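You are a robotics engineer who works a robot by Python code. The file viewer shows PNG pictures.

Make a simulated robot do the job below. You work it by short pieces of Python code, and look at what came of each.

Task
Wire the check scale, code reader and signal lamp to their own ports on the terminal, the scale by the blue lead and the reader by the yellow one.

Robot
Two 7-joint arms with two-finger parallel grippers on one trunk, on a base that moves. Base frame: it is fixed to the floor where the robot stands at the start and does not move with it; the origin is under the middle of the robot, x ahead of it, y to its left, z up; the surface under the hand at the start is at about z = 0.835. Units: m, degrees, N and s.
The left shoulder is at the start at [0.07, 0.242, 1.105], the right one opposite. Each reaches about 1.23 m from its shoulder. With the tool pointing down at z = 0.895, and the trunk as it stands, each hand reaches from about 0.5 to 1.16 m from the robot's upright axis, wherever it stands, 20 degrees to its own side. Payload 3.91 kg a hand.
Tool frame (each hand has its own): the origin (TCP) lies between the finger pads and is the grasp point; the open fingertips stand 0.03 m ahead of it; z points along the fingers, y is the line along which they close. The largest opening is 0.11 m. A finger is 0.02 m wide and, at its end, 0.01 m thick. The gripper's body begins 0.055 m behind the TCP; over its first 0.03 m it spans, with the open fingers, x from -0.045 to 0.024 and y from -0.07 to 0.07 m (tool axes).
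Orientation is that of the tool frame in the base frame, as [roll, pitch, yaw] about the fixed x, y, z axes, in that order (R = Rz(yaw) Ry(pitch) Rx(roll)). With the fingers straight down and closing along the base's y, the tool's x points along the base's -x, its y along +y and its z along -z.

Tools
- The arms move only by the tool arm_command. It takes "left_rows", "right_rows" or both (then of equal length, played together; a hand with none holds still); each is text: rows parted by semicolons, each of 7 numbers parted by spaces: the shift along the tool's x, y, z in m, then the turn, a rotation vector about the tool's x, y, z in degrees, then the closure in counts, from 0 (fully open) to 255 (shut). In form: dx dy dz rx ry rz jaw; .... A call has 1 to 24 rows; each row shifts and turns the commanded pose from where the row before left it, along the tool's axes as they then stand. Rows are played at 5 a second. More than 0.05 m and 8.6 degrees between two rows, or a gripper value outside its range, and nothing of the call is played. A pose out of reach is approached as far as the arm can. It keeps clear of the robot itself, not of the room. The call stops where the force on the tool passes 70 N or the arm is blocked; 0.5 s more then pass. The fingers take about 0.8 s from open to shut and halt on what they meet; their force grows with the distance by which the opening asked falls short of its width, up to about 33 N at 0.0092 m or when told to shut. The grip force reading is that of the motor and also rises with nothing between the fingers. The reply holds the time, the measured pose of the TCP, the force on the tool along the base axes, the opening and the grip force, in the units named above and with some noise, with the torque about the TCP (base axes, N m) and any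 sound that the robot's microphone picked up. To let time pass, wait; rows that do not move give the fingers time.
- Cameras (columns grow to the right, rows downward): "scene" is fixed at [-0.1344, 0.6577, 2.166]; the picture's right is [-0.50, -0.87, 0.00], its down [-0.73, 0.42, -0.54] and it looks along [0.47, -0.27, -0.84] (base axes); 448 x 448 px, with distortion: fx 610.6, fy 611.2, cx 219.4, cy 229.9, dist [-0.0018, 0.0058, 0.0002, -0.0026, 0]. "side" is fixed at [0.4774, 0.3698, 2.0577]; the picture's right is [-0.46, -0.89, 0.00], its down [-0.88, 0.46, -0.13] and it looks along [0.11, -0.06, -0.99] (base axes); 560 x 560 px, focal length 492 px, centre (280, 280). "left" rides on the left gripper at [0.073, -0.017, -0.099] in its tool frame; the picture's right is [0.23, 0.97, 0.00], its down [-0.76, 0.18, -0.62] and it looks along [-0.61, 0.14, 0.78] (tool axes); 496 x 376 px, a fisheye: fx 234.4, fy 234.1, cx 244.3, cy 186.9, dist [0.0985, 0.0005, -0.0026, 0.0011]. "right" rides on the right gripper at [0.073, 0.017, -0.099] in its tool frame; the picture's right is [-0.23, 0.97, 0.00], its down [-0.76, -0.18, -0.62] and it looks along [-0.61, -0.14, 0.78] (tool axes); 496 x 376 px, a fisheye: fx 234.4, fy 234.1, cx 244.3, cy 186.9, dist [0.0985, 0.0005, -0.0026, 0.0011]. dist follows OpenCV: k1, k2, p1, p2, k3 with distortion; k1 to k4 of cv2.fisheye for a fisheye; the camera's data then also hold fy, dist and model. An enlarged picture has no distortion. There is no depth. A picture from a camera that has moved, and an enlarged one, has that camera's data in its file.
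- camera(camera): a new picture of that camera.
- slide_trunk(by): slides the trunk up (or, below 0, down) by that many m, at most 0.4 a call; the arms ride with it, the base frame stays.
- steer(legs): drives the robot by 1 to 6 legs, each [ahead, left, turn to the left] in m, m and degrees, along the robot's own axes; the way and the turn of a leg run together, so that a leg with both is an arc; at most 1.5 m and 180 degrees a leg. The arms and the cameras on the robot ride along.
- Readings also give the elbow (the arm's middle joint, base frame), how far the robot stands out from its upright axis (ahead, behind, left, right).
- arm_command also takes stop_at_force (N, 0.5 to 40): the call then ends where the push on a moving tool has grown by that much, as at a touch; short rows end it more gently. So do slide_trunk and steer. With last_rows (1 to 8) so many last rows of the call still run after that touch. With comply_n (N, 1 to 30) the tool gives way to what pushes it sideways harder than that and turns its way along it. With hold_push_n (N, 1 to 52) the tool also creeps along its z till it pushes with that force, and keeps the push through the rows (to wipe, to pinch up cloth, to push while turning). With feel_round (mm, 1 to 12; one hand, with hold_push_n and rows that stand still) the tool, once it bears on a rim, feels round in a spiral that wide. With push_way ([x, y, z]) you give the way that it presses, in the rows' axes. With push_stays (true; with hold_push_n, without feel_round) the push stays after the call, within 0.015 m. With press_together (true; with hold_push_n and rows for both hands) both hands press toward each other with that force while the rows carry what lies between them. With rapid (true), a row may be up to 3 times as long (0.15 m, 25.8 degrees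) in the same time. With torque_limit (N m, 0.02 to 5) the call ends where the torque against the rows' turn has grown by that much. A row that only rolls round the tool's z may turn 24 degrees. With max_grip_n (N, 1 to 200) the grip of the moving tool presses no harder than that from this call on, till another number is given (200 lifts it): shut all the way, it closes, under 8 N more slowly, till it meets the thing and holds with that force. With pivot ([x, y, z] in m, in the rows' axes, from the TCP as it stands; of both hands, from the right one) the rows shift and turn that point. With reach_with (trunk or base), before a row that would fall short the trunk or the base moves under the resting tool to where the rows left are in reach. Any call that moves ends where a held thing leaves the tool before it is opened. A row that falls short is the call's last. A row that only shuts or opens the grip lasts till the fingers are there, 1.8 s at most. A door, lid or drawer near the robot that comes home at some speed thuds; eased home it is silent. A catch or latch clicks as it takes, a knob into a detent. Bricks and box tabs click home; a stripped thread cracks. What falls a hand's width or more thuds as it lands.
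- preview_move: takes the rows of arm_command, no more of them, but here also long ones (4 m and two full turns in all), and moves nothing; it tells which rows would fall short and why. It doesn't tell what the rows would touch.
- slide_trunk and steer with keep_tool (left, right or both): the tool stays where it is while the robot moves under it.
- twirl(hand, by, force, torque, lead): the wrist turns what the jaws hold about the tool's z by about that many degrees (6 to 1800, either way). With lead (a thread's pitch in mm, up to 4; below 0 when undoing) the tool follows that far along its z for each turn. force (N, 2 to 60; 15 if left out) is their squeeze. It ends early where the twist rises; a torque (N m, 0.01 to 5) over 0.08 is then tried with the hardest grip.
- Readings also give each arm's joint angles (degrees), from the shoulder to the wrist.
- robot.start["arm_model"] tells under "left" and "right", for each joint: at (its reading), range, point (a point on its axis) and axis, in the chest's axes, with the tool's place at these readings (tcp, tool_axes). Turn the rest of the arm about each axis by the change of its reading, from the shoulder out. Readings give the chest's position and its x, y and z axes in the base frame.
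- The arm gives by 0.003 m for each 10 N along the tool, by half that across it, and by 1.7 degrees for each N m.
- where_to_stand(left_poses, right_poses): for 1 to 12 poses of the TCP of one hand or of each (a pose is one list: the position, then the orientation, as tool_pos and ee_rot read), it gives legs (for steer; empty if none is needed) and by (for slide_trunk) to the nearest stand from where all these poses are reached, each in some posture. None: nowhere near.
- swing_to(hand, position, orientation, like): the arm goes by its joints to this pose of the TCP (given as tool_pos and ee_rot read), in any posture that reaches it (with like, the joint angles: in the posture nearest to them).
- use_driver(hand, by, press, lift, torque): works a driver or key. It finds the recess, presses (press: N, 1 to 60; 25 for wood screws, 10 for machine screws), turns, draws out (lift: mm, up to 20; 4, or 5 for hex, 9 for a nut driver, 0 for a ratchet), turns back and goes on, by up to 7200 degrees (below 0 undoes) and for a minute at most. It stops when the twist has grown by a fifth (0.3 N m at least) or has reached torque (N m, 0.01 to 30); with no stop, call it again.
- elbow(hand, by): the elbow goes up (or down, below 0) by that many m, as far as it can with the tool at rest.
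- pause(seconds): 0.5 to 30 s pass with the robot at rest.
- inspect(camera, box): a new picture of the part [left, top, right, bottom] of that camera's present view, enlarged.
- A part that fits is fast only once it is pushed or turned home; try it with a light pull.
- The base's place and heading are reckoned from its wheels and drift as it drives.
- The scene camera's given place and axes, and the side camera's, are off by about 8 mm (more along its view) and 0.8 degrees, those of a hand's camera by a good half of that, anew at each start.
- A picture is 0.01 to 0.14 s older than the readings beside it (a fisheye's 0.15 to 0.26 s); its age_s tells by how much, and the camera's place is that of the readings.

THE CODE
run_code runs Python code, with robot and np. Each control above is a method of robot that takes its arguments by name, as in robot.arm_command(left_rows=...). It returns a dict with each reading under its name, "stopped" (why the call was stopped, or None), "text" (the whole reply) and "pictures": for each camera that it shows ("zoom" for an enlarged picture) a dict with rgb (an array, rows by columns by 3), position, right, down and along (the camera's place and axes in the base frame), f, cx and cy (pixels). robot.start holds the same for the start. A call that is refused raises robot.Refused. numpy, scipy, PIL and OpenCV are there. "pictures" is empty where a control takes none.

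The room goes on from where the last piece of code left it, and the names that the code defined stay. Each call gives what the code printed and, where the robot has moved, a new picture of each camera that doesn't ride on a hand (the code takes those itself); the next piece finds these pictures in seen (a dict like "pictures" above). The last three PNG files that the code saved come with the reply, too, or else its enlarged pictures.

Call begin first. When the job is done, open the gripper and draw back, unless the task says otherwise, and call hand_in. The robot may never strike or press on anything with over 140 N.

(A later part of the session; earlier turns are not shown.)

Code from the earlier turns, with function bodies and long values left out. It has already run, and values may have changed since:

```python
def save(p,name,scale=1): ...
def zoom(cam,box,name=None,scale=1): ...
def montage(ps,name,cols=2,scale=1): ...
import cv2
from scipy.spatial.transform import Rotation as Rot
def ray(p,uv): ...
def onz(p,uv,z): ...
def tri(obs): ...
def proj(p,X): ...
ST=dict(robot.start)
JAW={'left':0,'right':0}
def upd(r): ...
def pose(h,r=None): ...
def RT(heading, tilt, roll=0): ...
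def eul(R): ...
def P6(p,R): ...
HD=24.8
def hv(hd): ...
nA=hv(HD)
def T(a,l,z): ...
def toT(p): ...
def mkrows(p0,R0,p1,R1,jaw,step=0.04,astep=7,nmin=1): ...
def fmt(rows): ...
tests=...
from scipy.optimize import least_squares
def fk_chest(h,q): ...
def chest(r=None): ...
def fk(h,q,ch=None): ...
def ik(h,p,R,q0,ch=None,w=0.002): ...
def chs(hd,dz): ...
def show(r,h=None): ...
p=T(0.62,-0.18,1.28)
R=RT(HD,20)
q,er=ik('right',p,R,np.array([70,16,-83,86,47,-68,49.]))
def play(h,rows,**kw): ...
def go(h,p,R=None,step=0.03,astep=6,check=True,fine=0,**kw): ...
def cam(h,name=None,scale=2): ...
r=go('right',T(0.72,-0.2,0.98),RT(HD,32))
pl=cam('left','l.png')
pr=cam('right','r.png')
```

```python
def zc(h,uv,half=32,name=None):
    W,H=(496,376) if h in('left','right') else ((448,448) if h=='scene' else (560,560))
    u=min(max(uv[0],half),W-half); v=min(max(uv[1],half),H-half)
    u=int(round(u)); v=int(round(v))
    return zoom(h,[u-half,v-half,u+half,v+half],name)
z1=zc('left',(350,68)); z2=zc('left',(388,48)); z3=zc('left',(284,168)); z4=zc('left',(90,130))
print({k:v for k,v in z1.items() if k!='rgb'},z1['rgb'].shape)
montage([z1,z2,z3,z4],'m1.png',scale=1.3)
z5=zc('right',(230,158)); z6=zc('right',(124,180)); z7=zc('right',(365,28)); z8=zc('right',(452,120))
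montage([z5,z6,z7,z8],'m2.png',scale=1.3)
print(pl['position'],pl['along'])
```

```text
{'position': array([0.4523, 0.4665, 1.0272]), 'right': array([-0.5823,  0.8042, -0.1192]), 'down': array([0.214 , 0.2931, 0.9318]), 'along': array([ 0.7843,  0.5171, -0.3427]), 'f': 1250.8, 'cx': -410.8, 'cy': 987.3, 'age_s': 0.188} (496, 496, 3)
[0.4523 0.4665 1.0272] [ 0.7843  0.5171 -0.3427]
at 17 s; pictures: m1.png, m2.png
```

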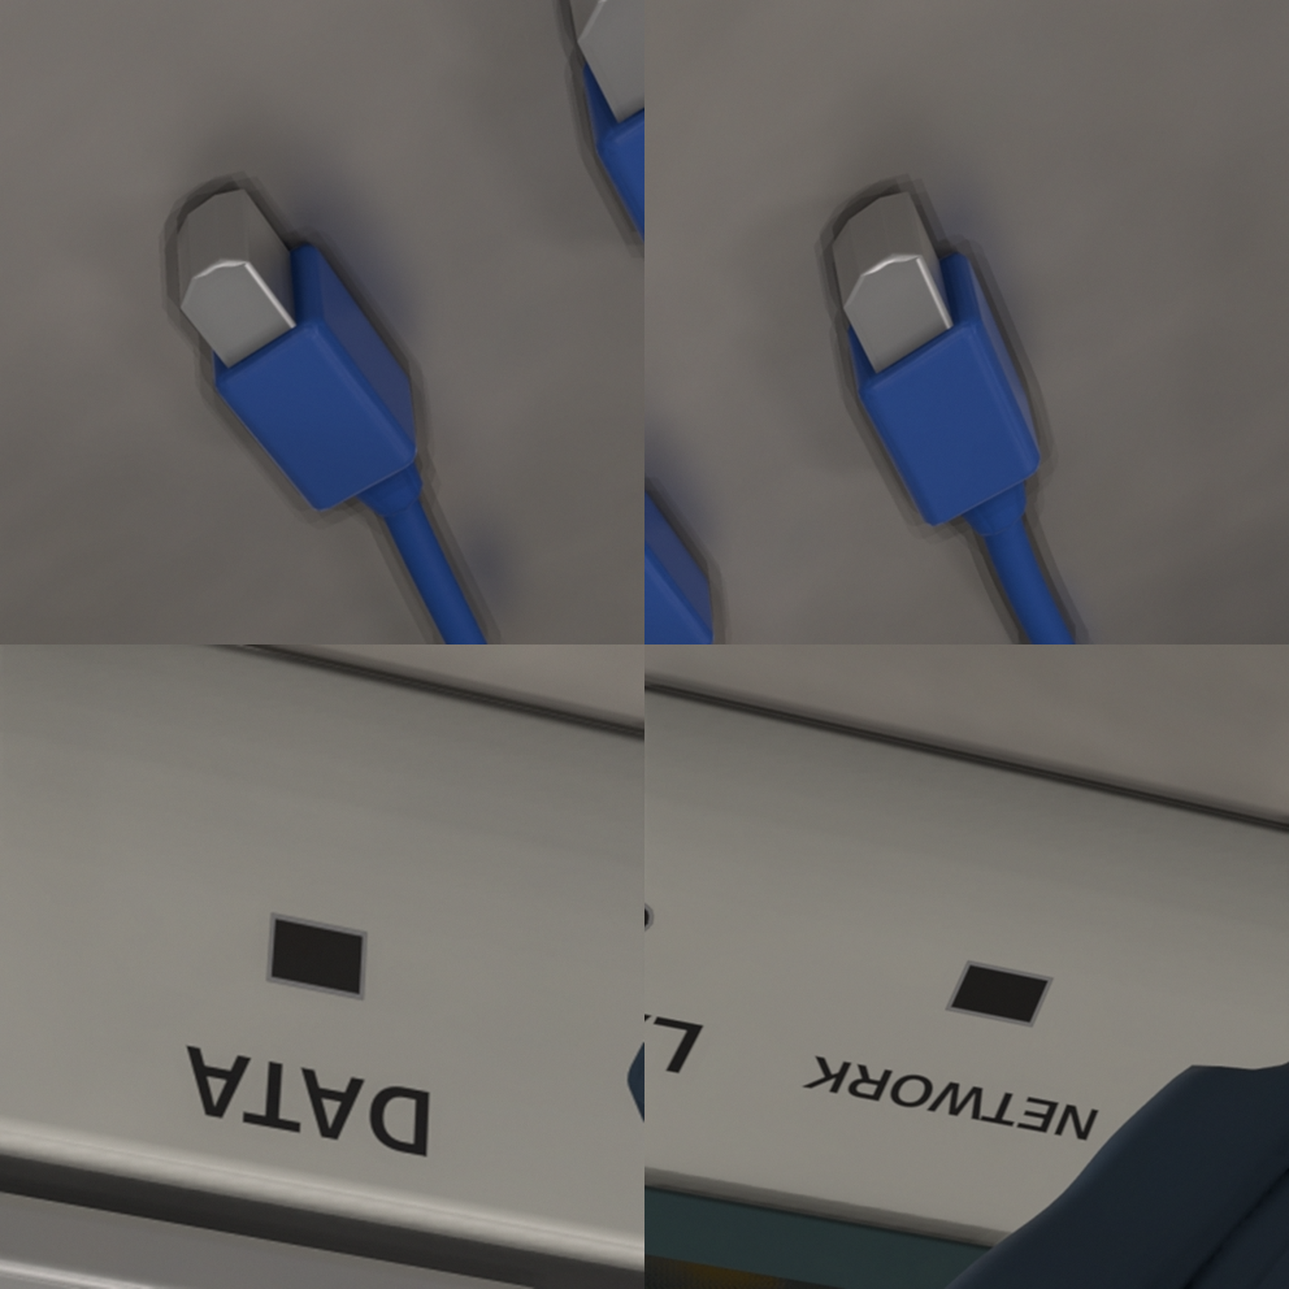

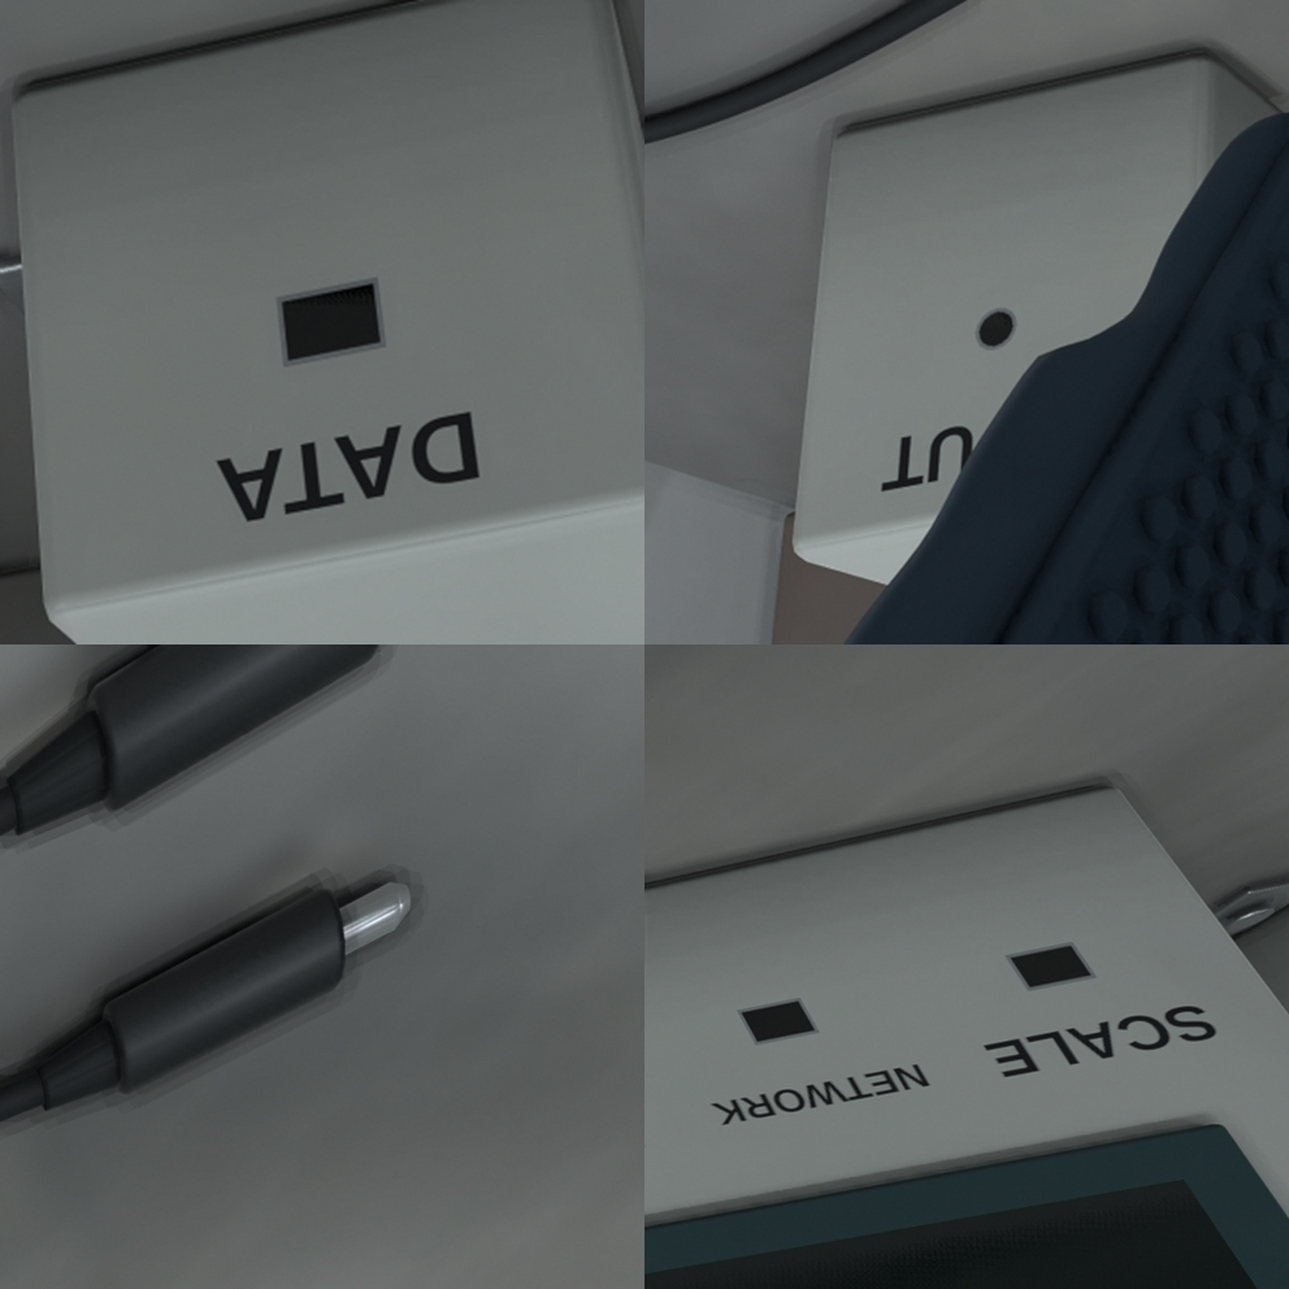

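```python
from scipy import ndimage as ndi
def ona(p,uv,a):
    o,d=ray(p,uv); return o+d*(a-o@nA)/(d@nA)
P0={'sc':ona(pl,(284,166),.867),'tN':ona(pl,(90,130),.87),'tL':ona(pl,(53,125),.87),'tR':ona(pl,(21.5,120),.87),
    'rd':ona(pr,(230,157),.88),'lp':ona(pr,(124.5,180),.88),'tS':ona(pr,(466,117),.87)}
for k,v in P0.items(): print(k,toT(v))
print(toT(ona(pr,(435,121.5),.87)),toT(ona(pr,(400.5,127),.87)))
print(toT(tri([(pl,(90,130)),(pr,(435,121.5))])[0]),toT(tri([(pl,(53,125)),(pr,(400.5,127))])[0]))
def blob(z,uv0,maxd=90):
    g=cv2.GaussianBlur(z['rgb'].astype(np.float32).mean(2),(0,0),1.0)
    u0,v0=int(uv0[0]),int(uv0[1])
    sub=g[max(v0-110,0):v0+110,max(u0-110,0):u0+110]
    if sub.size==0: return None
    bg=np.percentile(sub,60); thr=bg*0.45
    lab,n=ndi.label(g<thr); best=None
    for i,s in enumerate(ndi.find_objects(lab)):
        m=(lab==i+1); A=m.sum()
        if A<150 or A>40000: continue
        if s[0].start==0 or s[1].start==0 or s[0].stop==g.shape[0] or s[1].stop==g.shape[1]: continue
        c=max(cv2.findContours(m.astype(np.uint8),cv2.RETR_EXTERNAL,cv2.CHAIN_APPROX_NONE)[0],key=len)
        sol=cv2.contourArea(c)/max(cv2.contourArea(cv2.convexHull(c)),1)
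        if sol<0.93 or A<0.9*cv2.contourArea(c): continue
        cy,cx=ndi.center_of_mass(m); dd=np.hypot(cx-uv0[0],cy-uv0[1])
        if dd<maxd and (best is None or dd<best[0]): best=(dd,np.array([cx,cy]),c[:,0,:].astype(float),A)
    return best
for z,uv in[(z3,(244,240)),(z4,(272,268)),(z5,(254,248)),(z6,(270,253))]:
    b_=blob(z,uv); print(b_[1],b_[3], toT(ona(z,b_[1],.87)))
print(toT(ona(pl,(284,166),.87)))
```

```text
sc [0.867  0.3212 0.8929]
tN [0.87   0.0636 0.8904]
tL [0.87   0.0047 0.8913]
tR [ 0.87   -0.0539  0.8904]
rd [ 0.88   -0.2404  0.8785]
lp [ 0.88   -0.4096  0.8772]
tS [0.87   0.1017 0.8856]
[0.87   0.0447 0.8857] [ 0.87   -0.0109  0.8859]
[0.8827 0.0548 0.8815] [ 0.8801 -0.005   0.8834]
[243.5787 239.6783] 2934 [0.87   0.3227 0.8917]
[272.8615 268.3586] 2044 [0.87   0.0635 0.8912]
[254.2635 247.2229] 3199 [ 0.87   -0.2378  0.8843]
[270.1037 252.6846] 482 [ 0.87   -0.4008  0.8831]
[0.87   0.3222 0.8913]
at 17 s; pictures: none, as the robot has not moved
```

```python
P0={'sc':T(.878,.322,.882),'tS':T(.881,.113,.882),'tN':T(.881,.054,.882),'tL':T(.881,-.004,.882),'tR':T(.881,-.063,.882),'rd':T(.88,-.24,.88),'lp':T(.88,-.408,.88)}
OBS=[]
def still(h,n=2):
    return upd(robot.arm_command(**{h+'_rows':fmt([[0]*6+[JAW[h]]]*n)}))
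def lookat(h,X,half=32,base=None):
    base=base or cam(h)
    uv=proj(base,X)
    return zc(h,uv,half),uv
def collect(h,keys,tag):
    base=cam(h); out=[]
    for k in keys:
        uv=proj(base,P0[k])
        if not(36<uv[0]<460 and 34<uv[1]<215): continue
        z=zc(h,uv); u0=proj(z,P0[k]); b_=blob(z,u0,110)
        if b_ is None: continue
        OBS.append(dict(h=h,k=k,tag=tag,z=z,uv=b_[1],c=b_[2],A=b_[3])); out.append((k,(b_[1]-u0).round(0).tolist(),int(b_[3])))
    print(tag,out)
tourL=[(0.72,0.25,0.98,0,32,0),(0.77,0.32,0.95,0,32,0),(0.76,0.34,0.96,-30,35,0),(0.76,0.24,0.96,28,35,0),(0.74,0.22,1.02,0,12,0),(0.76,0.20,0.97,0,30,22),(0.76,0.22,0.97,0,30,-22),
       (0.77,0.11,0.95,0,42,0),(0.76,0.14,0.96,-35,30,15),(0.76,0.06,0.96,20,30,-15),(0.70,0.06,1.03,0,25,0),(0.78,0.08,0.94,0,30,0)]
for i,(a_,l_,z_,dh,ti,ro) in enumerate(tourL):
    try:
        r=go('left',T(a_,l_,z_),RT(HD+dh,ti,ro))
    except RuntimeError as ex:
        print(i,'skip',ex); continue
    if r.get('stopped'): break
    still('left',3)
    collect('left',['sc','tS','tN','tL','tR'],'L%d'%i)
show(ST)
```

```text
L0 [('sc', [15.0, 36.0], 2938), ('tN', [8.0, 18.0], 1982), ('tL', [-3.0, 13.0], 402)]
L1 [('sc', [12.0, 32.0], 5073), ('tS', [1.0, 11.0], 2311)]
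L2 [('sc', [35.0, 25.0], 4675), ('tL', [-16.0, 9.0], 152), ('tR', [-20.0, 8.0], 574)]
L3 [('sc', [-1.0, 43.0], 3154), ('tS', [22.0, 32.0], 3956)]
L4 [('sc', [9.0, 30.0], 2091), ('tL', [-10.0, 9.0], 382), ('tR', [-17.0, 5.0], 1004)]
L5 [('sc', [14.0, 19.0], 2800)]
L6 [('tS', [4.0, 33.0], 3405), ('tN', [-4.0, 24.0], 2625), ('tL', [-14.0, 13.0], 504), ('tR', [-19.0, 6.0], 1260)]
L7 [('sc', [-14.0, 15.0], 2002), ('tS', [18.0, 23.0], 5414), ('tN', [13.0, 21.0], 5404), ('tL', [-3.0, 15.0], 1212), ('tR', [-11.0, 10.0], 3075)]
L8 [('sc', [26.0, 9.0], 2635), ('tS', [34.0, 2.0], 4493), ('tN', [21.0, 5.0], 3613), ('tL', [4.0, 8.0], 741), ('tR', [-5.0, 10.0], 1927)]
L9 [('tS', [-1.0, 33.0], 3812), ('tN', [-4.0, 31.0], 4555), ('tL', [-14.0, 22.0], 1326), ('tR', [-21.0, 12.0], 4041)]
L10 [('sc', [-2.0, 23.0], 1063), ('tS', [12.0, 22.0], 2209), ('tN', [8.0, 22.0], 2352), ('tL', [-2.0, 18.0], 644)]
L11 [('sc', [-1.0, 23.0], 1639), ('tS', [28.0, 30.0], 5358), ('tN', [19.0, 28.0], 5782), ('tR', [-15.0, 14.0], 3777)]
left T [0.7793 0.081  0.941 ] rot [-180.0, 30.3, -155.3] F [0.0, 0.6, -0.3] M [0.01, 0.03, 0.0] gap 0.11 0.1 q [88.6, 70.8, -106.1, 126.2, 47.3, -73.9, 89.9]
right T [ 0.7187 -0.1998  0.9806] rot [179.8, 32.3, -155.6] F [-1.4, -0.4, -0.1] M [-0.03, 0.0, 0.05] gap 0.11 0.2 q [93.5, 21.6, -105.5, 110.4, 55.2, -63.8, 75.8]
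at 46 s; pictures: scene, side, 147_zoom.png, 148_zoom.png, 149_zoom.png
```

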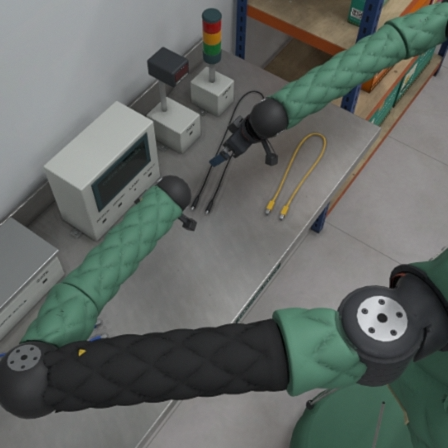

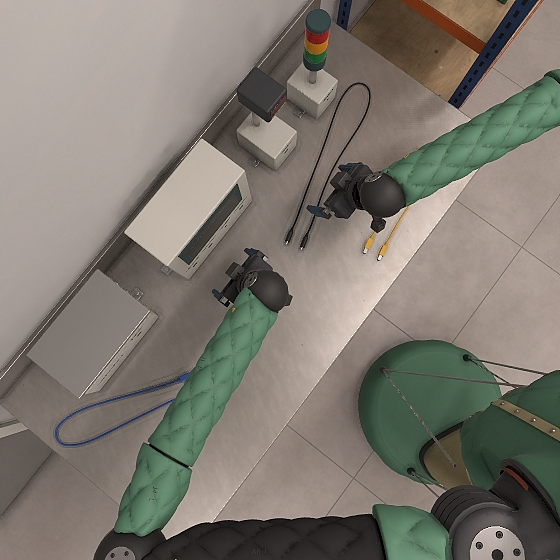

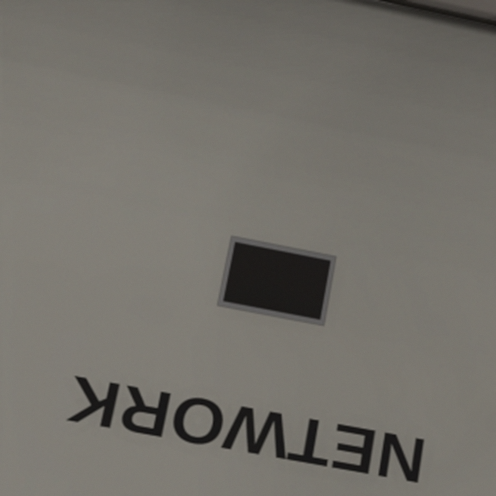

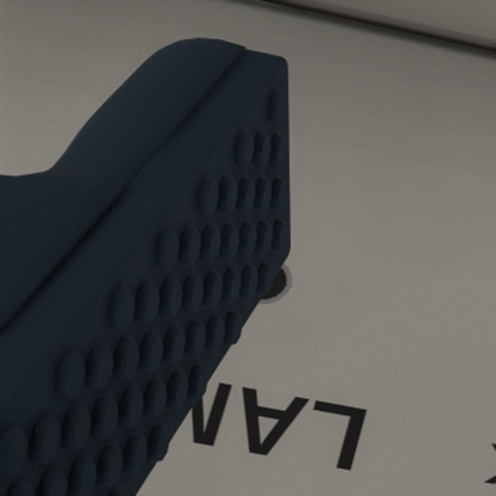

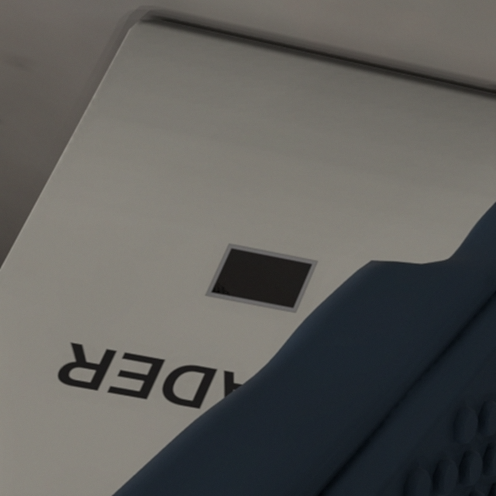

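```python
go('left',T(0.72,0.33,1.0),RT(HD,32))
tourR=[(0.72,-0.2,0.98,0,32,0),(0.77,-0.25,0.95,0,32,0),(0.76,-0.26,0.96,30,35,0),(0.76,-0.30,0.96,-28,35,0),(0.77,-0.40,0.95,0,35,0),(0.76,-0.36,0.96,25,30,15),(0.74,-0.30,1.02,0,12,0),(0.76,-0.14,0.97,0,30,22),(0.76,-0.16,0.97,0,30,-22),
       (0.77,-0.05,0.95,0,42,0),(0.76,-0.06,0.96,35,30,-15),(0.76,0.0,0.96,-20,30,15),(0.70,-0.04,1.03,0,25,0),(0.78,-0.02,0.94,0,30,0)]
for i,(a_,l_,z_,dh,ti,ro) in enumerate(tourR):
    try:
        r=go('right',T(a_,l_,z_),RT(HD+dh,ti,ro))
    except RuntimeError as ex:
        print(i,'skip',ex); continue
    if r.get('stopped'): break
    still('right',3)
    collect('right',['tS','tN','tL','tR','rd','lp'],'R%d'%i)
go('right',T(0.72,-0.2,1.0),RT(HD,32))
show(ST)
CAL={'left':np.zeros(6),'right':np.zeros(6)}
def corr(p,x):
    C=np.array([p['right'],p['down'],p['along']],float).T
    U,_,Vt=np.linalg.svd(C); C=U@Vt
    C2=C@Rot.from_rotvec(x[3:]).as_matrix()
    q=dict(p); q['position']=np.array(p['position'])+C@x[:3]; q['right'],q['down'],q['along']=C2.T
    return q
keys=list(P0)
def resid(x,obs):
    cal={'left':x[:6],'right':x[6:12]}; out=[]
    for o in obs:
        X=x[12+3*keys.index(o['k']):][:3]
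        q=corr(o['z'],cal[o['h']]); oo,d=ray(q,o['uv'])
        v=X-oo; e=v-d*(v@d); out+= [e@q['right']*1000,e@q['down']*1000]
    return np.array(out)
x0=np.r_[np.zeros(12),np.concatenate([P0[k] for k in keys])]
s=least_squares(resid,x0,args=(OBS,),loss='soft_l1',f_scale=0.3,x_scale=0.01)
res=s.fun.reshape(-1,2); print('rms',res.std(0),np.abs(res).max(0))
print(s.x[:3]*1000,np.degrees(s.x[3:6]),s.x[6:9]*1000,np.degrees(s.x[9:12]))
for i,k in enumerate(keys): print(k,toT(s.x[12+3*i:15+3*i]))
for o,r_ in zip(OBS,res): print(o['tag'],o['k'],r_.round(2),end=' | ')
save(cam('right'),'r.png')
```

```text
R0 [('tN', [6.0, 3.0], 1367), ('tL', [5.0, 3.0], 528), ('rd', [7.0, 10.0], 3220), ('lp', [-1.0, 5.0], 479)]
R1 [('tL', [-4.0, 3.0], 442), ('tR', [0.0, 1.0], 2516), ('rd', [11.0, 6.0], 5210)]
R2 [('tS', [-4.0, 3.0], 559), ('rd', [2.0, 6.0], 4436), ('lp', [0.0, -0.0], 979)]
R3 [('rd', [-10.0, 16.0], 4969), ('lp', [-10.0, 7.0], 777)]
R4 [('rd', [-6.0, 9.0], 3062), ('lp', [-6.0, 4.0], 1463)]
R5 [('tS', [-0.0, 6.0], 286), ('tN', [1.0, 5.0], 424), ('tL', [0.0, 4.0], 160), ('rd', [7.0, 11.0], 2787)]
R6 [('tL', [2.0, 2.0], 228), ('tR', [3.0, 0.0], 1246), ('rd', [4.0, 6.0], 2486), ('lp', [-2.0, 2.0], 580)]
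R7 [('tS', [19.0, -3.0], 1433), ('tN', [24.0, -6.0], 2135), ('tL', [23.0, -7.0], 816), ('tR', [25.0, -11.0], 3690)]
R8 [('tL', [2.0, 1.0], 877), ('rd', [1.0, 5.0], 3510), ('lp', [-5.0, -2.0], 378)]
R9 [('tS', [14.0, 2.0], 2965), ('tL', [18.0, -3.0], 1475), ('tR', [19.0, -7.0], 5341), ('rd', [8.0, 0.0], 2476)]
R10 [('tS', [15.0, 10.0], 2106), ('tN', [21.0, 11.0], 2921), ('tL', [21.0, 9.0], 1067), ('tR', [25.0, 8.0], 4509), ('rd', [12.0, 10.0], 2603)]
R11 [('tS', [39.0, -9.0], 4005), ('tN', [43.0, -12.0], 4694), ('tL', [35.0, -10.0], 1252), ('tR', [30.0, -10.0], 3772)]
R12 [('tN', [20.0, -5.0], 2112), ('tL', [14.0, -6.0], 648), ('tR', [12.0, -9.0], 2293), ('lp', [-7.0, -4.0], 186)]
R13 [('tL', [23.0, -8.0], 1591), ('tR', [21.0, -11.0], 5283), ('rd', [8.0, -1.0], 1984)]
left T [0.7236 0.3318 0.9998] rot [179.8, 31.6, -155.6] F [-0.3, 0.1, -0.2] M [-0.04, 0.0, 0.0] gap 0.11 0.0 q [108.8, 105.5, -118.3, 133.7, 51.7, -68.7, 60.5]
right T [ 0.7212 -0.2019  1.0006] rot [179.6, 31.8, -155.3] F [-0.5, 0.3, 0.5] M [-0.02, 0.03, 0.03] gap 0.11 0.0 q [97.4, 20.9, -108.7, 109.9, 58.4, -60.6, 76.3]
rms [0.589  0.5502] [1.4977 1.5396]
[1.0482 2.7949 1.2458] [0.3    0.3685 0.0522] [-1.3607  5.5418 -3.1253] [ 0.2358  0.2773 -0.1749]
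sc [0.8829 0.3291 0.886 ]
tS [0.8832 0.1198 0.8856]
tN [0.8828 0.0598 0.8857]
tL [ 0.8823 -0.0005  0.8856]
tR [ 0.8815 -0.0605  0.8859]
rd [ 0.8815 -0.2398  0.885 ]
lp [ 0.8804 -0.4097  0.8848]
L0 sc [-0.84 -0.85] | L0 tN [-0.44 -0.6 ] | L0 tL [-0.48 -0.8 ] | L1 sc [1.19 0.83] | L1 tS [1.16 0.76] | L2 sc [-0.14  0.24] | L2 tL [1.03 0.21] | L2 tR [0.8  0.04] | L3 sc [-0.88 -0.95] | L3 tS [-0.09 -0.49] | L4 sc [0.3  0.47] | L4 tL [-0.15  0.27] | L4 tR [-0.21  0.07] | L5 sc [0.13 0.49] | L6 tS [-0.12 -0.07] | L6 tN [0.1  0.01] | L6 tL [ 0.17 -0.23] | L6 tR [ 0.19 -0.32] | L7 sc [1.23 1.54] | L7 tS [0.51 0.61] | L7 tN [0.42 0.47] | L7 tL [0.16 0.18] | L7 tR [-0.03  0.07] | L8 sc [-0.29 -0.35] | L8 tS [-0.2  -0.01] | L8 tN [-0.12  0.12] | L8 tL [-0.35  0.14] | L8 tR [-0.68  0.22] | L9 tS [0.28 0.42] | L9 tN [0.28 0.39] | L9 tL [0.17 0.11] | L9 tR [0.17 0.02] | L10 sc [ 0.26 -0.28] | L10 tS [-0.13 -0.12] | L10 tN [-0.13 -0.22] | L10 tL [-0.31 -0.5 ] | L11 sc [-0.19 -0.52] | L11 tS [-0.69 -0.4 ] | L11 tN [-0.35 -0.3 ] | L11 tR [ 0.1  -0.37] | R0 tN [0.32 0.13] | R0 tL [ 0.11 -0.16] | R0 rd [-0.01 -0.68] | R0 lp [-0.2  -0.87] | R1 tL [0.36 0.09] | R1 tR [0.36 0.18] | R1 rd [-0.49  0.18] | R2 tS [0.46 1.06] | R2 rd [0.52 0.2 ] | R2 lp [ 0.05 -0.34] | R3 rd [ 1.46 -0.29] | R3 lp [ 1.5  -0.19] | R4 rd [-0.15  0.37] | R4 lp [0.06 0.27] | R5 tS [-0.32 -0.18] | R5 tN [-0.05 -0.02] | R5 tL [-0.07 -0.22] | R5 rd [-0.02 -0.73] | R6 tL [-0.08 -0.18] | R6 tR [-0.   -0.24] | R6 rd [-0.43 -0.29] | R6 lp [-1.01 -0.41] | R7 tS [-0.27  0.17] | R7 tN [-0.11  0.18] | R7 tL [-0.23  0.13] | R7 tR [-0.26  0.1 ] | R8 tL [-0.24  0.39] | R8 rd [-0.44  0.4 ] | R8 lp [-0.37  0.54] | R9 tS [1.01 0.13] | R9 tL [1.05 0.24] | R9 tR [0.74 0.4 ] | R9 rd [1.04 0.21] | R10 tS [-0.89 -0.14] | R10 tN [-1.03 -0.3 ]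 | R10 tL [-1.28 -0.61] | R10 tR [-1.41 -0.75] | R10 rd [-0.12 -1.12] | R11 tS [ 0.06 -1.36] | R11 tN [ 0.05 -1.27] | R11 tL [-0.43 -1.05] | R11 tR [-1.03 -0.68] | R12 tN [0.97 0.99] | R12 tL [0.54 0.96] | R12 tR [0.19 1.12] | R12 lp [0.46 1.42] | R13 tL [0.98 0.09] | R13 tR [0.4  0.23] | R13 rd [0.37 0.09] |
at 83 s; pictures: scene, side, r.png
```

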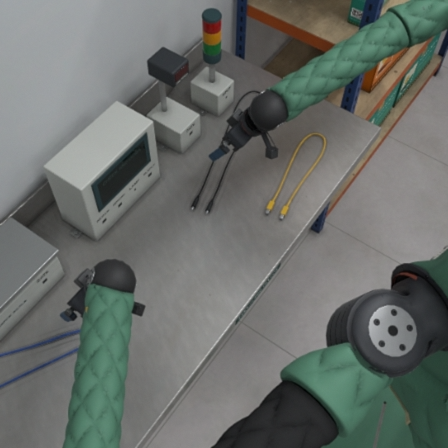

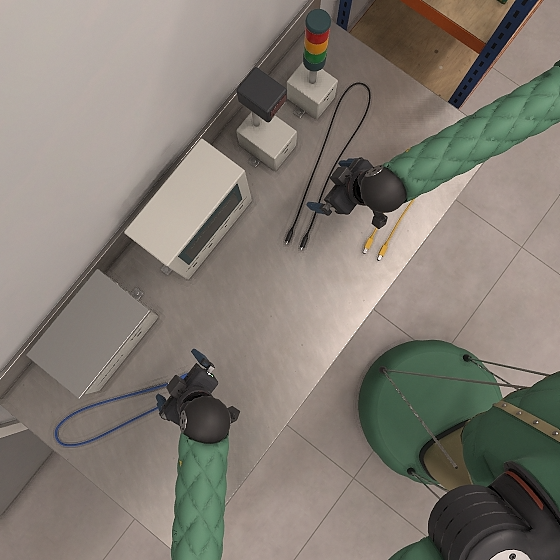

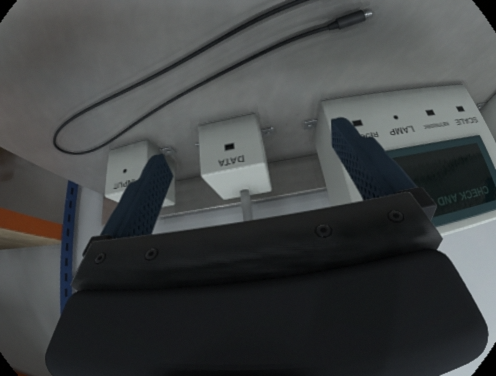

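```python
CAL={'left':s.x[:6].copy(),'right':s.x[6:12].copy()}
PORT={k:s.x[12+3*i:15+3*i].copy() for i,k in enumerate(keys)}
def C(p,h): 
    q=corr(p,CAL[h]); return q
def camc(h,name=None,scale=2): return C(cam(h,name,scale),h)
def zat(h,X,half=32,base=None):
    base=base or camc(h)
    return C(zc(h,proj(base,X),half),h)
def grid(p,step=50):
    im=p['rgb'].copy()
    for x in range(0,im.shape[1],step):
        cv2.line(im,(x,0),(x,6),(255,255,0),1); cv2.putText(im,str(x),(x+1,16),cv2.FONT_HERSHEY_PLAIN,0.7,(255,255,0),1)
    for y in range(step,im.shape[0],step):
        cv2.line(im,(0,y),(6,y),(255,255,0),1); cv2.putText(im,str(y),(8,y+3),cv2.FONT_HERSHEY_PLAIN,0.7,(255,255,0),1)
    return im
def bright(im,g=0.6):
    im=im['rgb'] if isinstance(im,dict) else im
    return (255*(im/255.)**g).astype(np.uint8)
fl={}
for h in('left','right'):
    still(h,2); p,R=pose(h)
    for sgn in(-1,1):
        fl[h,sgn]=(zat(h,p+R@np.array([0,sgn*.055,0.018]),32),p,R)
montage([bright(fl[k][0]) for k in fl],'m1.png')
```

```text
at 84 s; pictures: scene, side, m1.png
```

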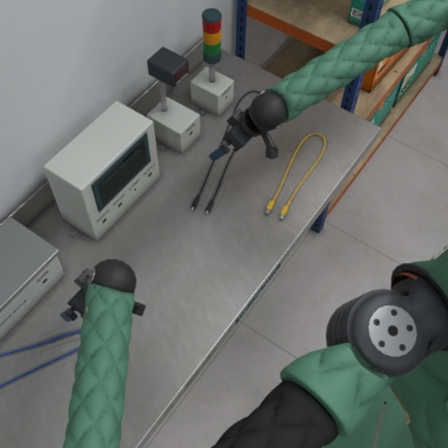

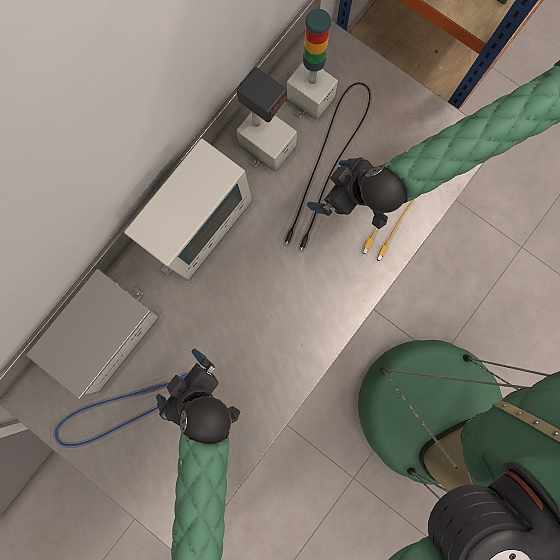

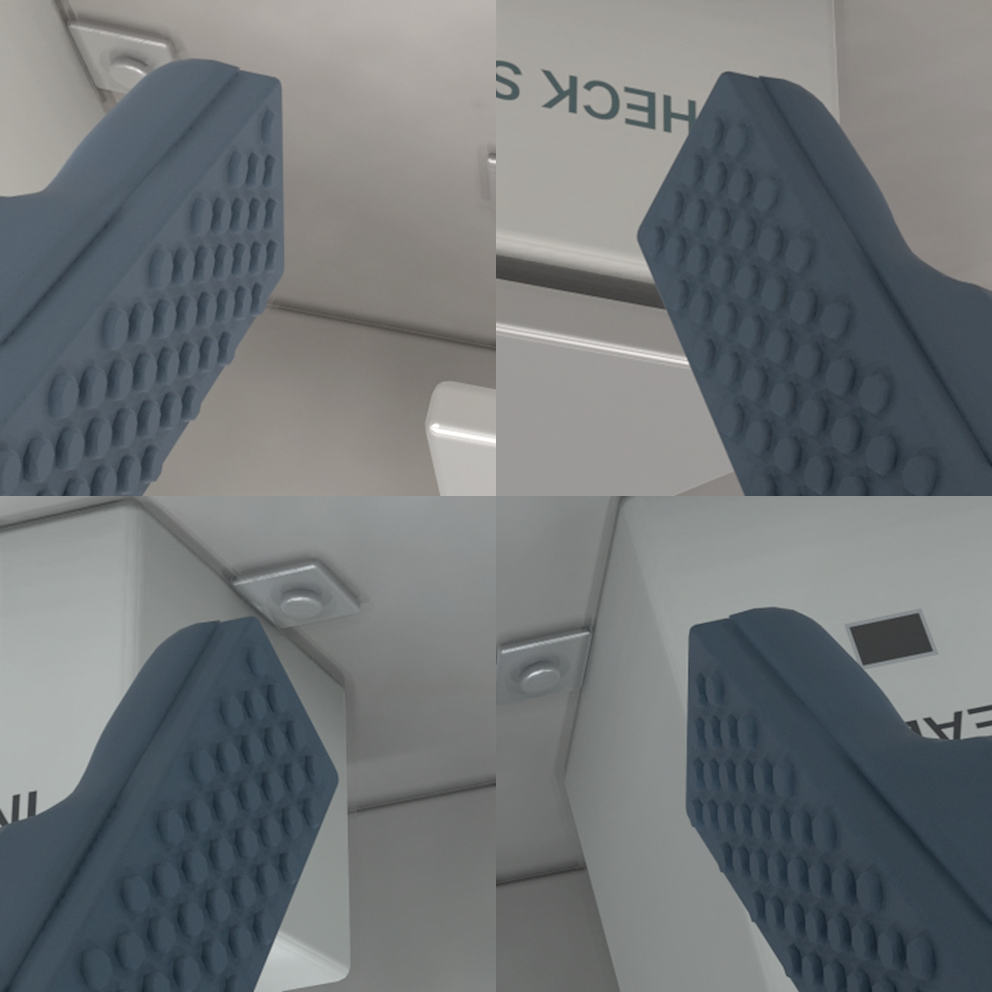

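```python
def onplane(p,uv,X0,n):
    o,d=ray(p,uv); return o+d*((X0-o)@n)/(d@n)
cor={('left',-1):[(282,78),(284,271)],('left',1):[(724-496,71),(636-496,236)],('right',-1):[(259,617-496),(340,778-496)],('right',1):[(690-496,626-496),(686-496,808-496)]}
for k,uvs in cor.items():
    z,p,R=fl[k]
    for yy in (0.055,0.056):
        print(k,yy,[(R.T@(onplane(z,uv,p+R[:,1]*k[1]*yy,R[:,1])-p)*1000).round(1) for uv in uvs])
# views of blue plugs
BV=[]
Xb=np.array([0.494,0.603,0.842])
for hd,ti,back,zz in [(HD,20,0.03,0.98),(-35,25,0.04,0.96),(-95,30,0.04,0.95)]:
    r=go('left',np.r_[(Xb-hv(hd)*back)[:2],zz],RT(hd,ti)); still('left',3)
    BV.append(zat('left',Xb,48))
show(ST,'left')
montage([grid(z) for z in BV],'m1.png',cols=3,scale=1.3)
cam('left','l.png')
```

```text
('left', -1) 0.055 [array([ 14.5, -55. ,  22.5]), array([ -3.3, -55. ,  22.4])]
('left', -1) 0.056 [array([ 13. , -56. ,  25.7]), array([ -5.3, -56. ,  25.6])]
('left', 1) 0.055 [array([ 9. , 55. , 34.3]), array([-10.7,  55. ,  34.4])]
('left', 1) 0.056 [array([ 8.1, 56. , 36.2]), array([-11.9,  56. ,  36.3])]
('right', -1) 0.055 [array([  7.3, -55. ,  29.3]), array([-11.2, -55. ,  28.9])]
('right', -1) 0.056 [array([  6.5, -56. ,  31.2]), array([-12.4, -56. ,  30.8])]
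('right', 1) 0.055 [array([ 7.6, 55. , 29.1]), array([-11.1,  55. ,  29.5])]
('right', 1) 0.056 [array([ 6. , 56. , 32.4]), array([-13.1,  56. ,  32.8])]
left T [0.7222 0.3733 0.9507] rot [179.9, 29.7, 84.7] F [0.2, 0.5, 0.5] M [-0.02, 0.01, 0.03] gap 0.11 0.0 q [103.4, 100.4, -116.0, 109.3, 113.5, -77.5, -91.5]
at 93 s; pictures: scene, side, m1.png, l.png
```

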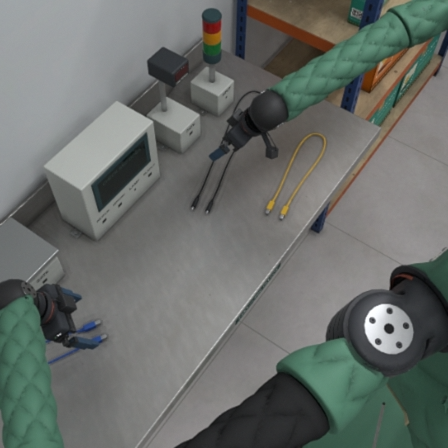

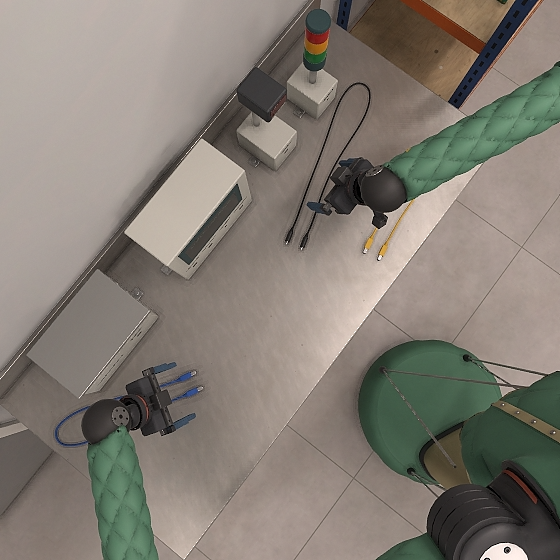

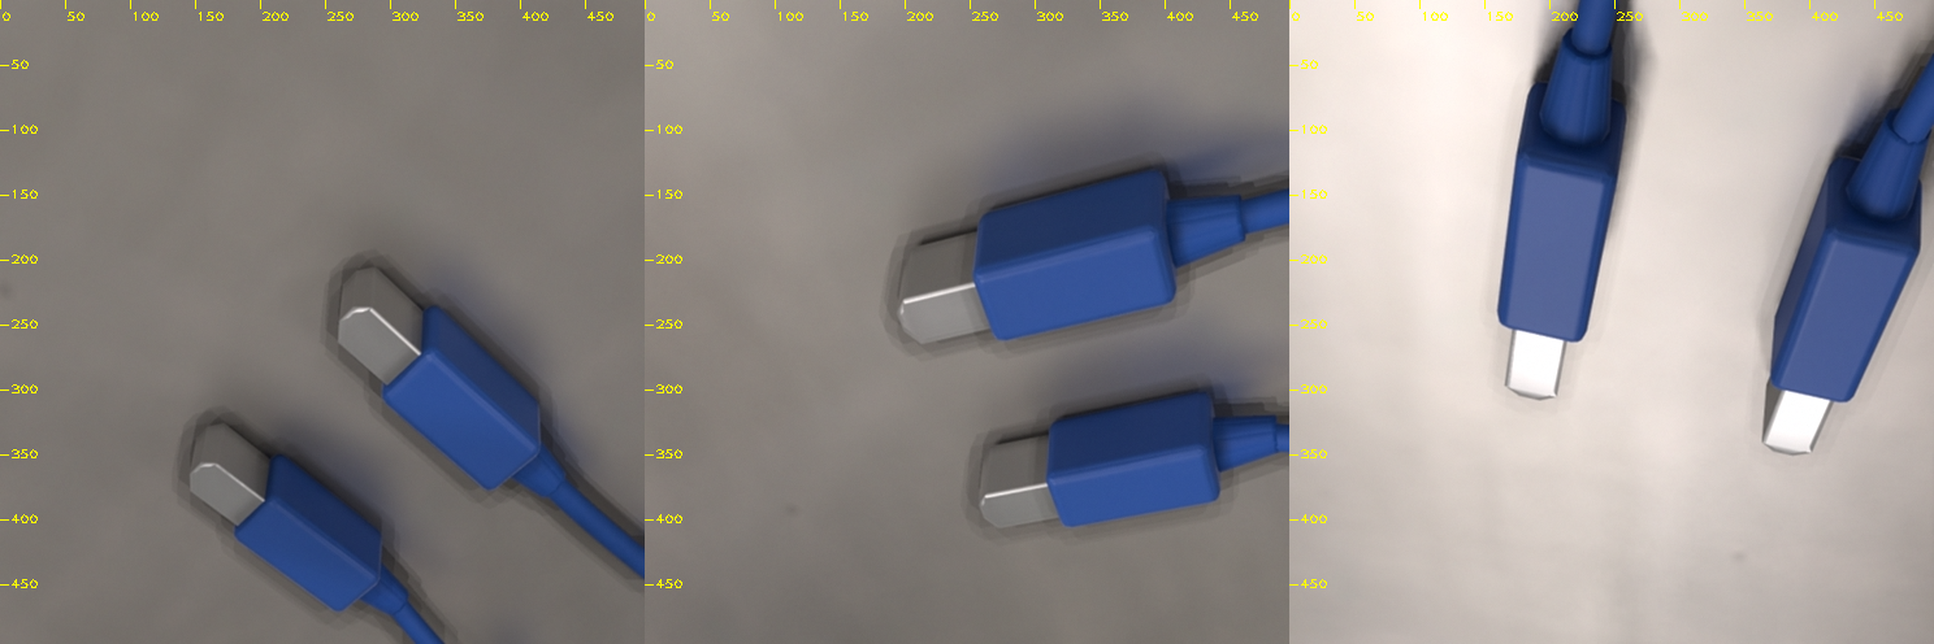

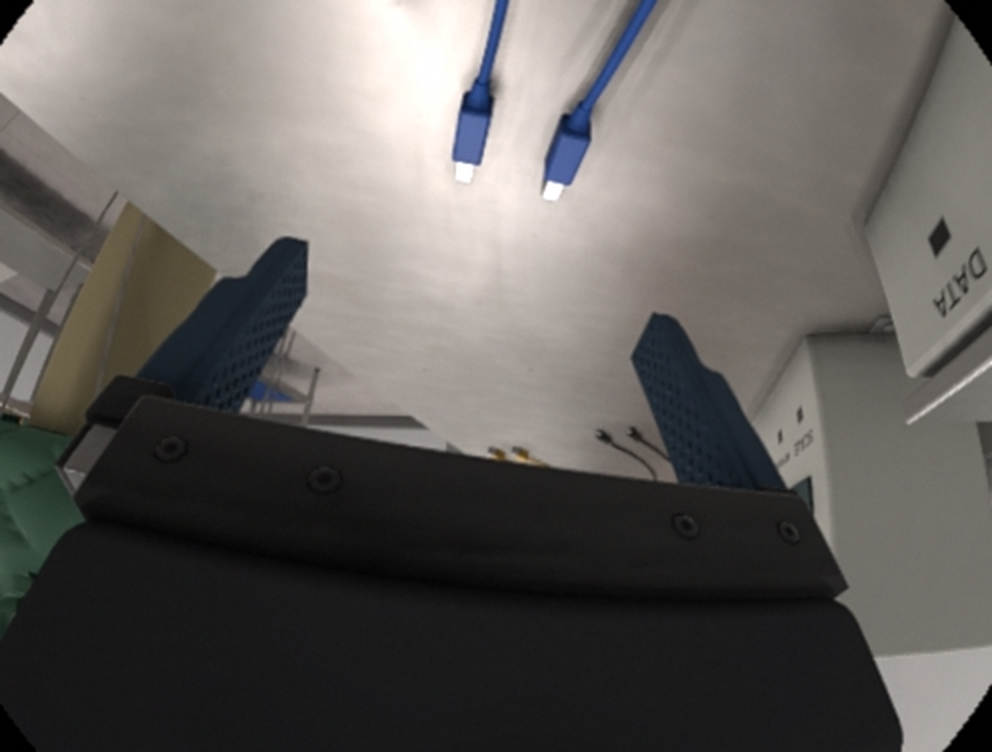

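```python
def uncorr(p,x):
    C2=np.array([p['right'],p['down'],p['along']]).T
    C0=C2@Rot.from_rotvec(x[3:]).as_matrix().T
    q=dict(p); q['position']=p['position']-C0@x[:3]; q['right'],q['down'],q['along']=C0.T
    return q
flraw={k:(uncorr(v[0],CAL[k[0]]),v[1],v[2]) for k,v in fl.items()}
BVraw=[uncorr(z,CAL['left']) for z in BV]
def resid2(x,obs):
    out=list(resid(x[:33],obs)); cal={'left':x[:6],'right':x[6:12]}
    fx,fy,fz=x[33:36]
    for k,uvs in cor.items():
        z,p,R=flraw[k]; q=corr(z,cal[k[0]])
        for uv,sx in zip(uvs,(1,-1)):
            X=p+R@np.array([sx*fx,k[1]*fy,fz]); oo,d=ray(q,uv); v=X-oo; e=v-d*(v@d)
            out+=[e@q['right']*3000,e@q['down']*3000]
    return np.array(out)
s2=least_squares(resid2,np.r_[s.x,0.0095,0.0555,0.03],args=(OBS,),x_scale=0.01)
res=s2.fun.reshape(-1,2); print('rms',res[:-8].std(0),res[-8:].T/3)
print(s2.x[:3]*1000,np.degrees(s2.x[3:6]),s2.x[6:9]*1000,np.degrees(s2.x[9:12]),s2.x[33:]*1000)
for i,k in enumerate(keys): print(k,toT(s2.x[12+3*i:15+3*i]))
CAL={'left':s2.x[:6].copy(),'right':s2.x[6:12].copy()}
PORT={k:s2.x[12+3*i:15+3*i].copy() for i,k in enumerate(keys)}
# port sizes
for k in keys:
    o=max([o for o in OBS if o['k']==k],key=lambda o:o['A']); q=C(o['z'],o['h'])
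    pts=np.array([toT(onplane(q,uv,PORT[k],nA)) for uv in o['c']])
    print(k,'size',(np.ptp(pts,axis=0)*1000).round(2))
BV=[C(z,'left') for z in BVraw]
def m(u,v,i): return (u/1.3-496*i,v/1.3)
pp={'mb1':[(421,354),(975,284),(1516,331)],'mb2':[(387,383),(990,330),(1566,339)],'mf1':[(368,309),(903,302),(1506,387)],'mf2':[(340,342),(924,343),(1557,396)],
    'bf1':[(430,352),(980,278),(1499,324)],'bf2':[(385,394),(1001,338),(1586,340)],'bb1':[(538,446),(1160,232),(1520,158)],'bb2':[(490,488),(1174,296),(1613,175)]}
PP={}
for k,v in pp.items():
    X,er=tri([(BV[i],m(*v[i],i)) for i in range(3)]); PP[k]=X; print(k,X,np.round(er,4))
print(tri([(BV[0],m(425,318,0)),(BV[1],m(977,233,1))]), tri([(BV[0],m(375,267,0)),(BV[1],m(915,247,1))]))
for a_,b_ in[('mb1','mb2'),('mf1','mf2'),('bf1','bf2'),('bb1','bb2'),('bf1','bb1'),('mb1','mf1')]: print(a_,b_,np.linalg.norm(PP[a_]-PP[b_])*1000)
```

```text
rms [0.6805 0.6602] [[ 0.1432  0.251   0.0634  0.302  -0.2521 -0.0462 -0.1198 -0.0172]
 [ 0.2719  0.1444  0.1411  0.0608 -0.2031 -0.2513 -0.1751  0.0806]]
[3.6258 5.0689 1.7552] [0.7655 0.0798 0.1611] [-1.9141  2.2476 -4.4681] [-0.1985  0.3546 -0.0811] [ 9.5042 55.5698 31.0056]
sc [0.8836 0.3302 0.8857]
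tS [0.8828 0.1206 0.8853]
tN [0.8826 0.0606 0.8852]
tL [ 0.8816 -0.      0.8849]
tR [ 0.8808 -0.06    0.8851]
rd [ 0.8803 -0.2398  0.8841]
lp [ 0.8792 -0.4096  0.8839]
sc size [ 0.   12.86  8.94]
tS size [ 0.   12.9   8.96]
tN size [ 0.   13.01  9.04]
tL size [0.   6.56 6.3 ]
tR size [ 0.   12.94  9.  ]
rd size [ 0.   12.94  8.95]
lp size [0.   6.63 6.49]
mb1 [0.4802 0.6134 0.8511] [0.002  0.0007 0.0027]
mb2 [0.4877 0.6128 0.8509] [0.0019 0.0003 0.0021]
mf1 [0.4796 0.6022 0.8508] [0.0016 0.0006 0.0021]
mf2 [0.4871 0.6023 0.8508] [0.0018 0.0006 0.0023]
bf1 [0.4785 0.6144 0.8519] [0.0017 0.0005 0.002 ]
bf2 [0.49   0.6137 0.8508] [0.0023 0.0006 0.0028]
bb1 [0.4799 0.6399 0.8518] [0.0021 0.0007 0.0024]
bb2 [0.4911 0.6395 0.8513] [0.002  0.0007 0.0026]
(array([0.4774, 0.6139, 0.8425]), [3.078784420930579e-05, 3.0787844209356e-05]) (array([0.4779, 0.6032, 0.8395]), [0.00035757965899598735, 0.0003575796589960633])
mb1 mb2 7.538007572006722
mf1 mf2 7.474715699682309
bf1 bf2 11.545898735720742
bb1 bb2 11.297858018141978
bf1 bb1 25.530020734195915
mb1 mf1 11.142951369995227
at 93 s; pictures: none, as the robot has not moved
```

```python
def jaw_for(gap): return int(round(255*(1-gap/0.11)))
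def grip(h,gap=None,n=3,**kw):
    JAW[h]=255 if gap is None else jaw_for(gap)
    return upd(robot.arm_command(**{h+'_rows':fmt([[0]*6+[JAW[h]]]*n)},**kw))
go('left',np.array([0.47,0.76,1.06]),RT(-92,32)); grip('left',0.04)
grip('right',0.03)
go('right',np.array([0.62,0.25,1.05]),RT(55,25))
r=go('right',np.array([0.522,0.54,0.96]),RT(88,20)); still('right',3); show(ST)
XB=np.array([0.526,0.610,0.843])
pr=camc('right','r.png'); v1=zat('right',XB,32,pr); v2=zat('left',XB,24)
montage([grid(v1),grid(v2)],'m1.png',scale=1.6)
```

```text
left T [0.7459 0.4943 1.0597] rot [-179.7, 32.5, 88.3] F [0.0, 0.9, 0.1] M [0.0, 0.01, -0.01] gap 0.0408 0.1 q [114.7, 105.8, -110.4, 99.8, 116.1, -97.2, -93.5]
right T [0.7023 0.2705 0.9601] rot [-180.0, 20.1, -92.4] F [0.3, 0.2, 0.6] M [-0.02, -0.03, -0.02] gap 0.0308 0.1 q [90.8, -20.3, -102.6, 80.5, 87.2, -57.5, 15.0]
at 103 s; pictures: scene, side, r.png, m1.png
```

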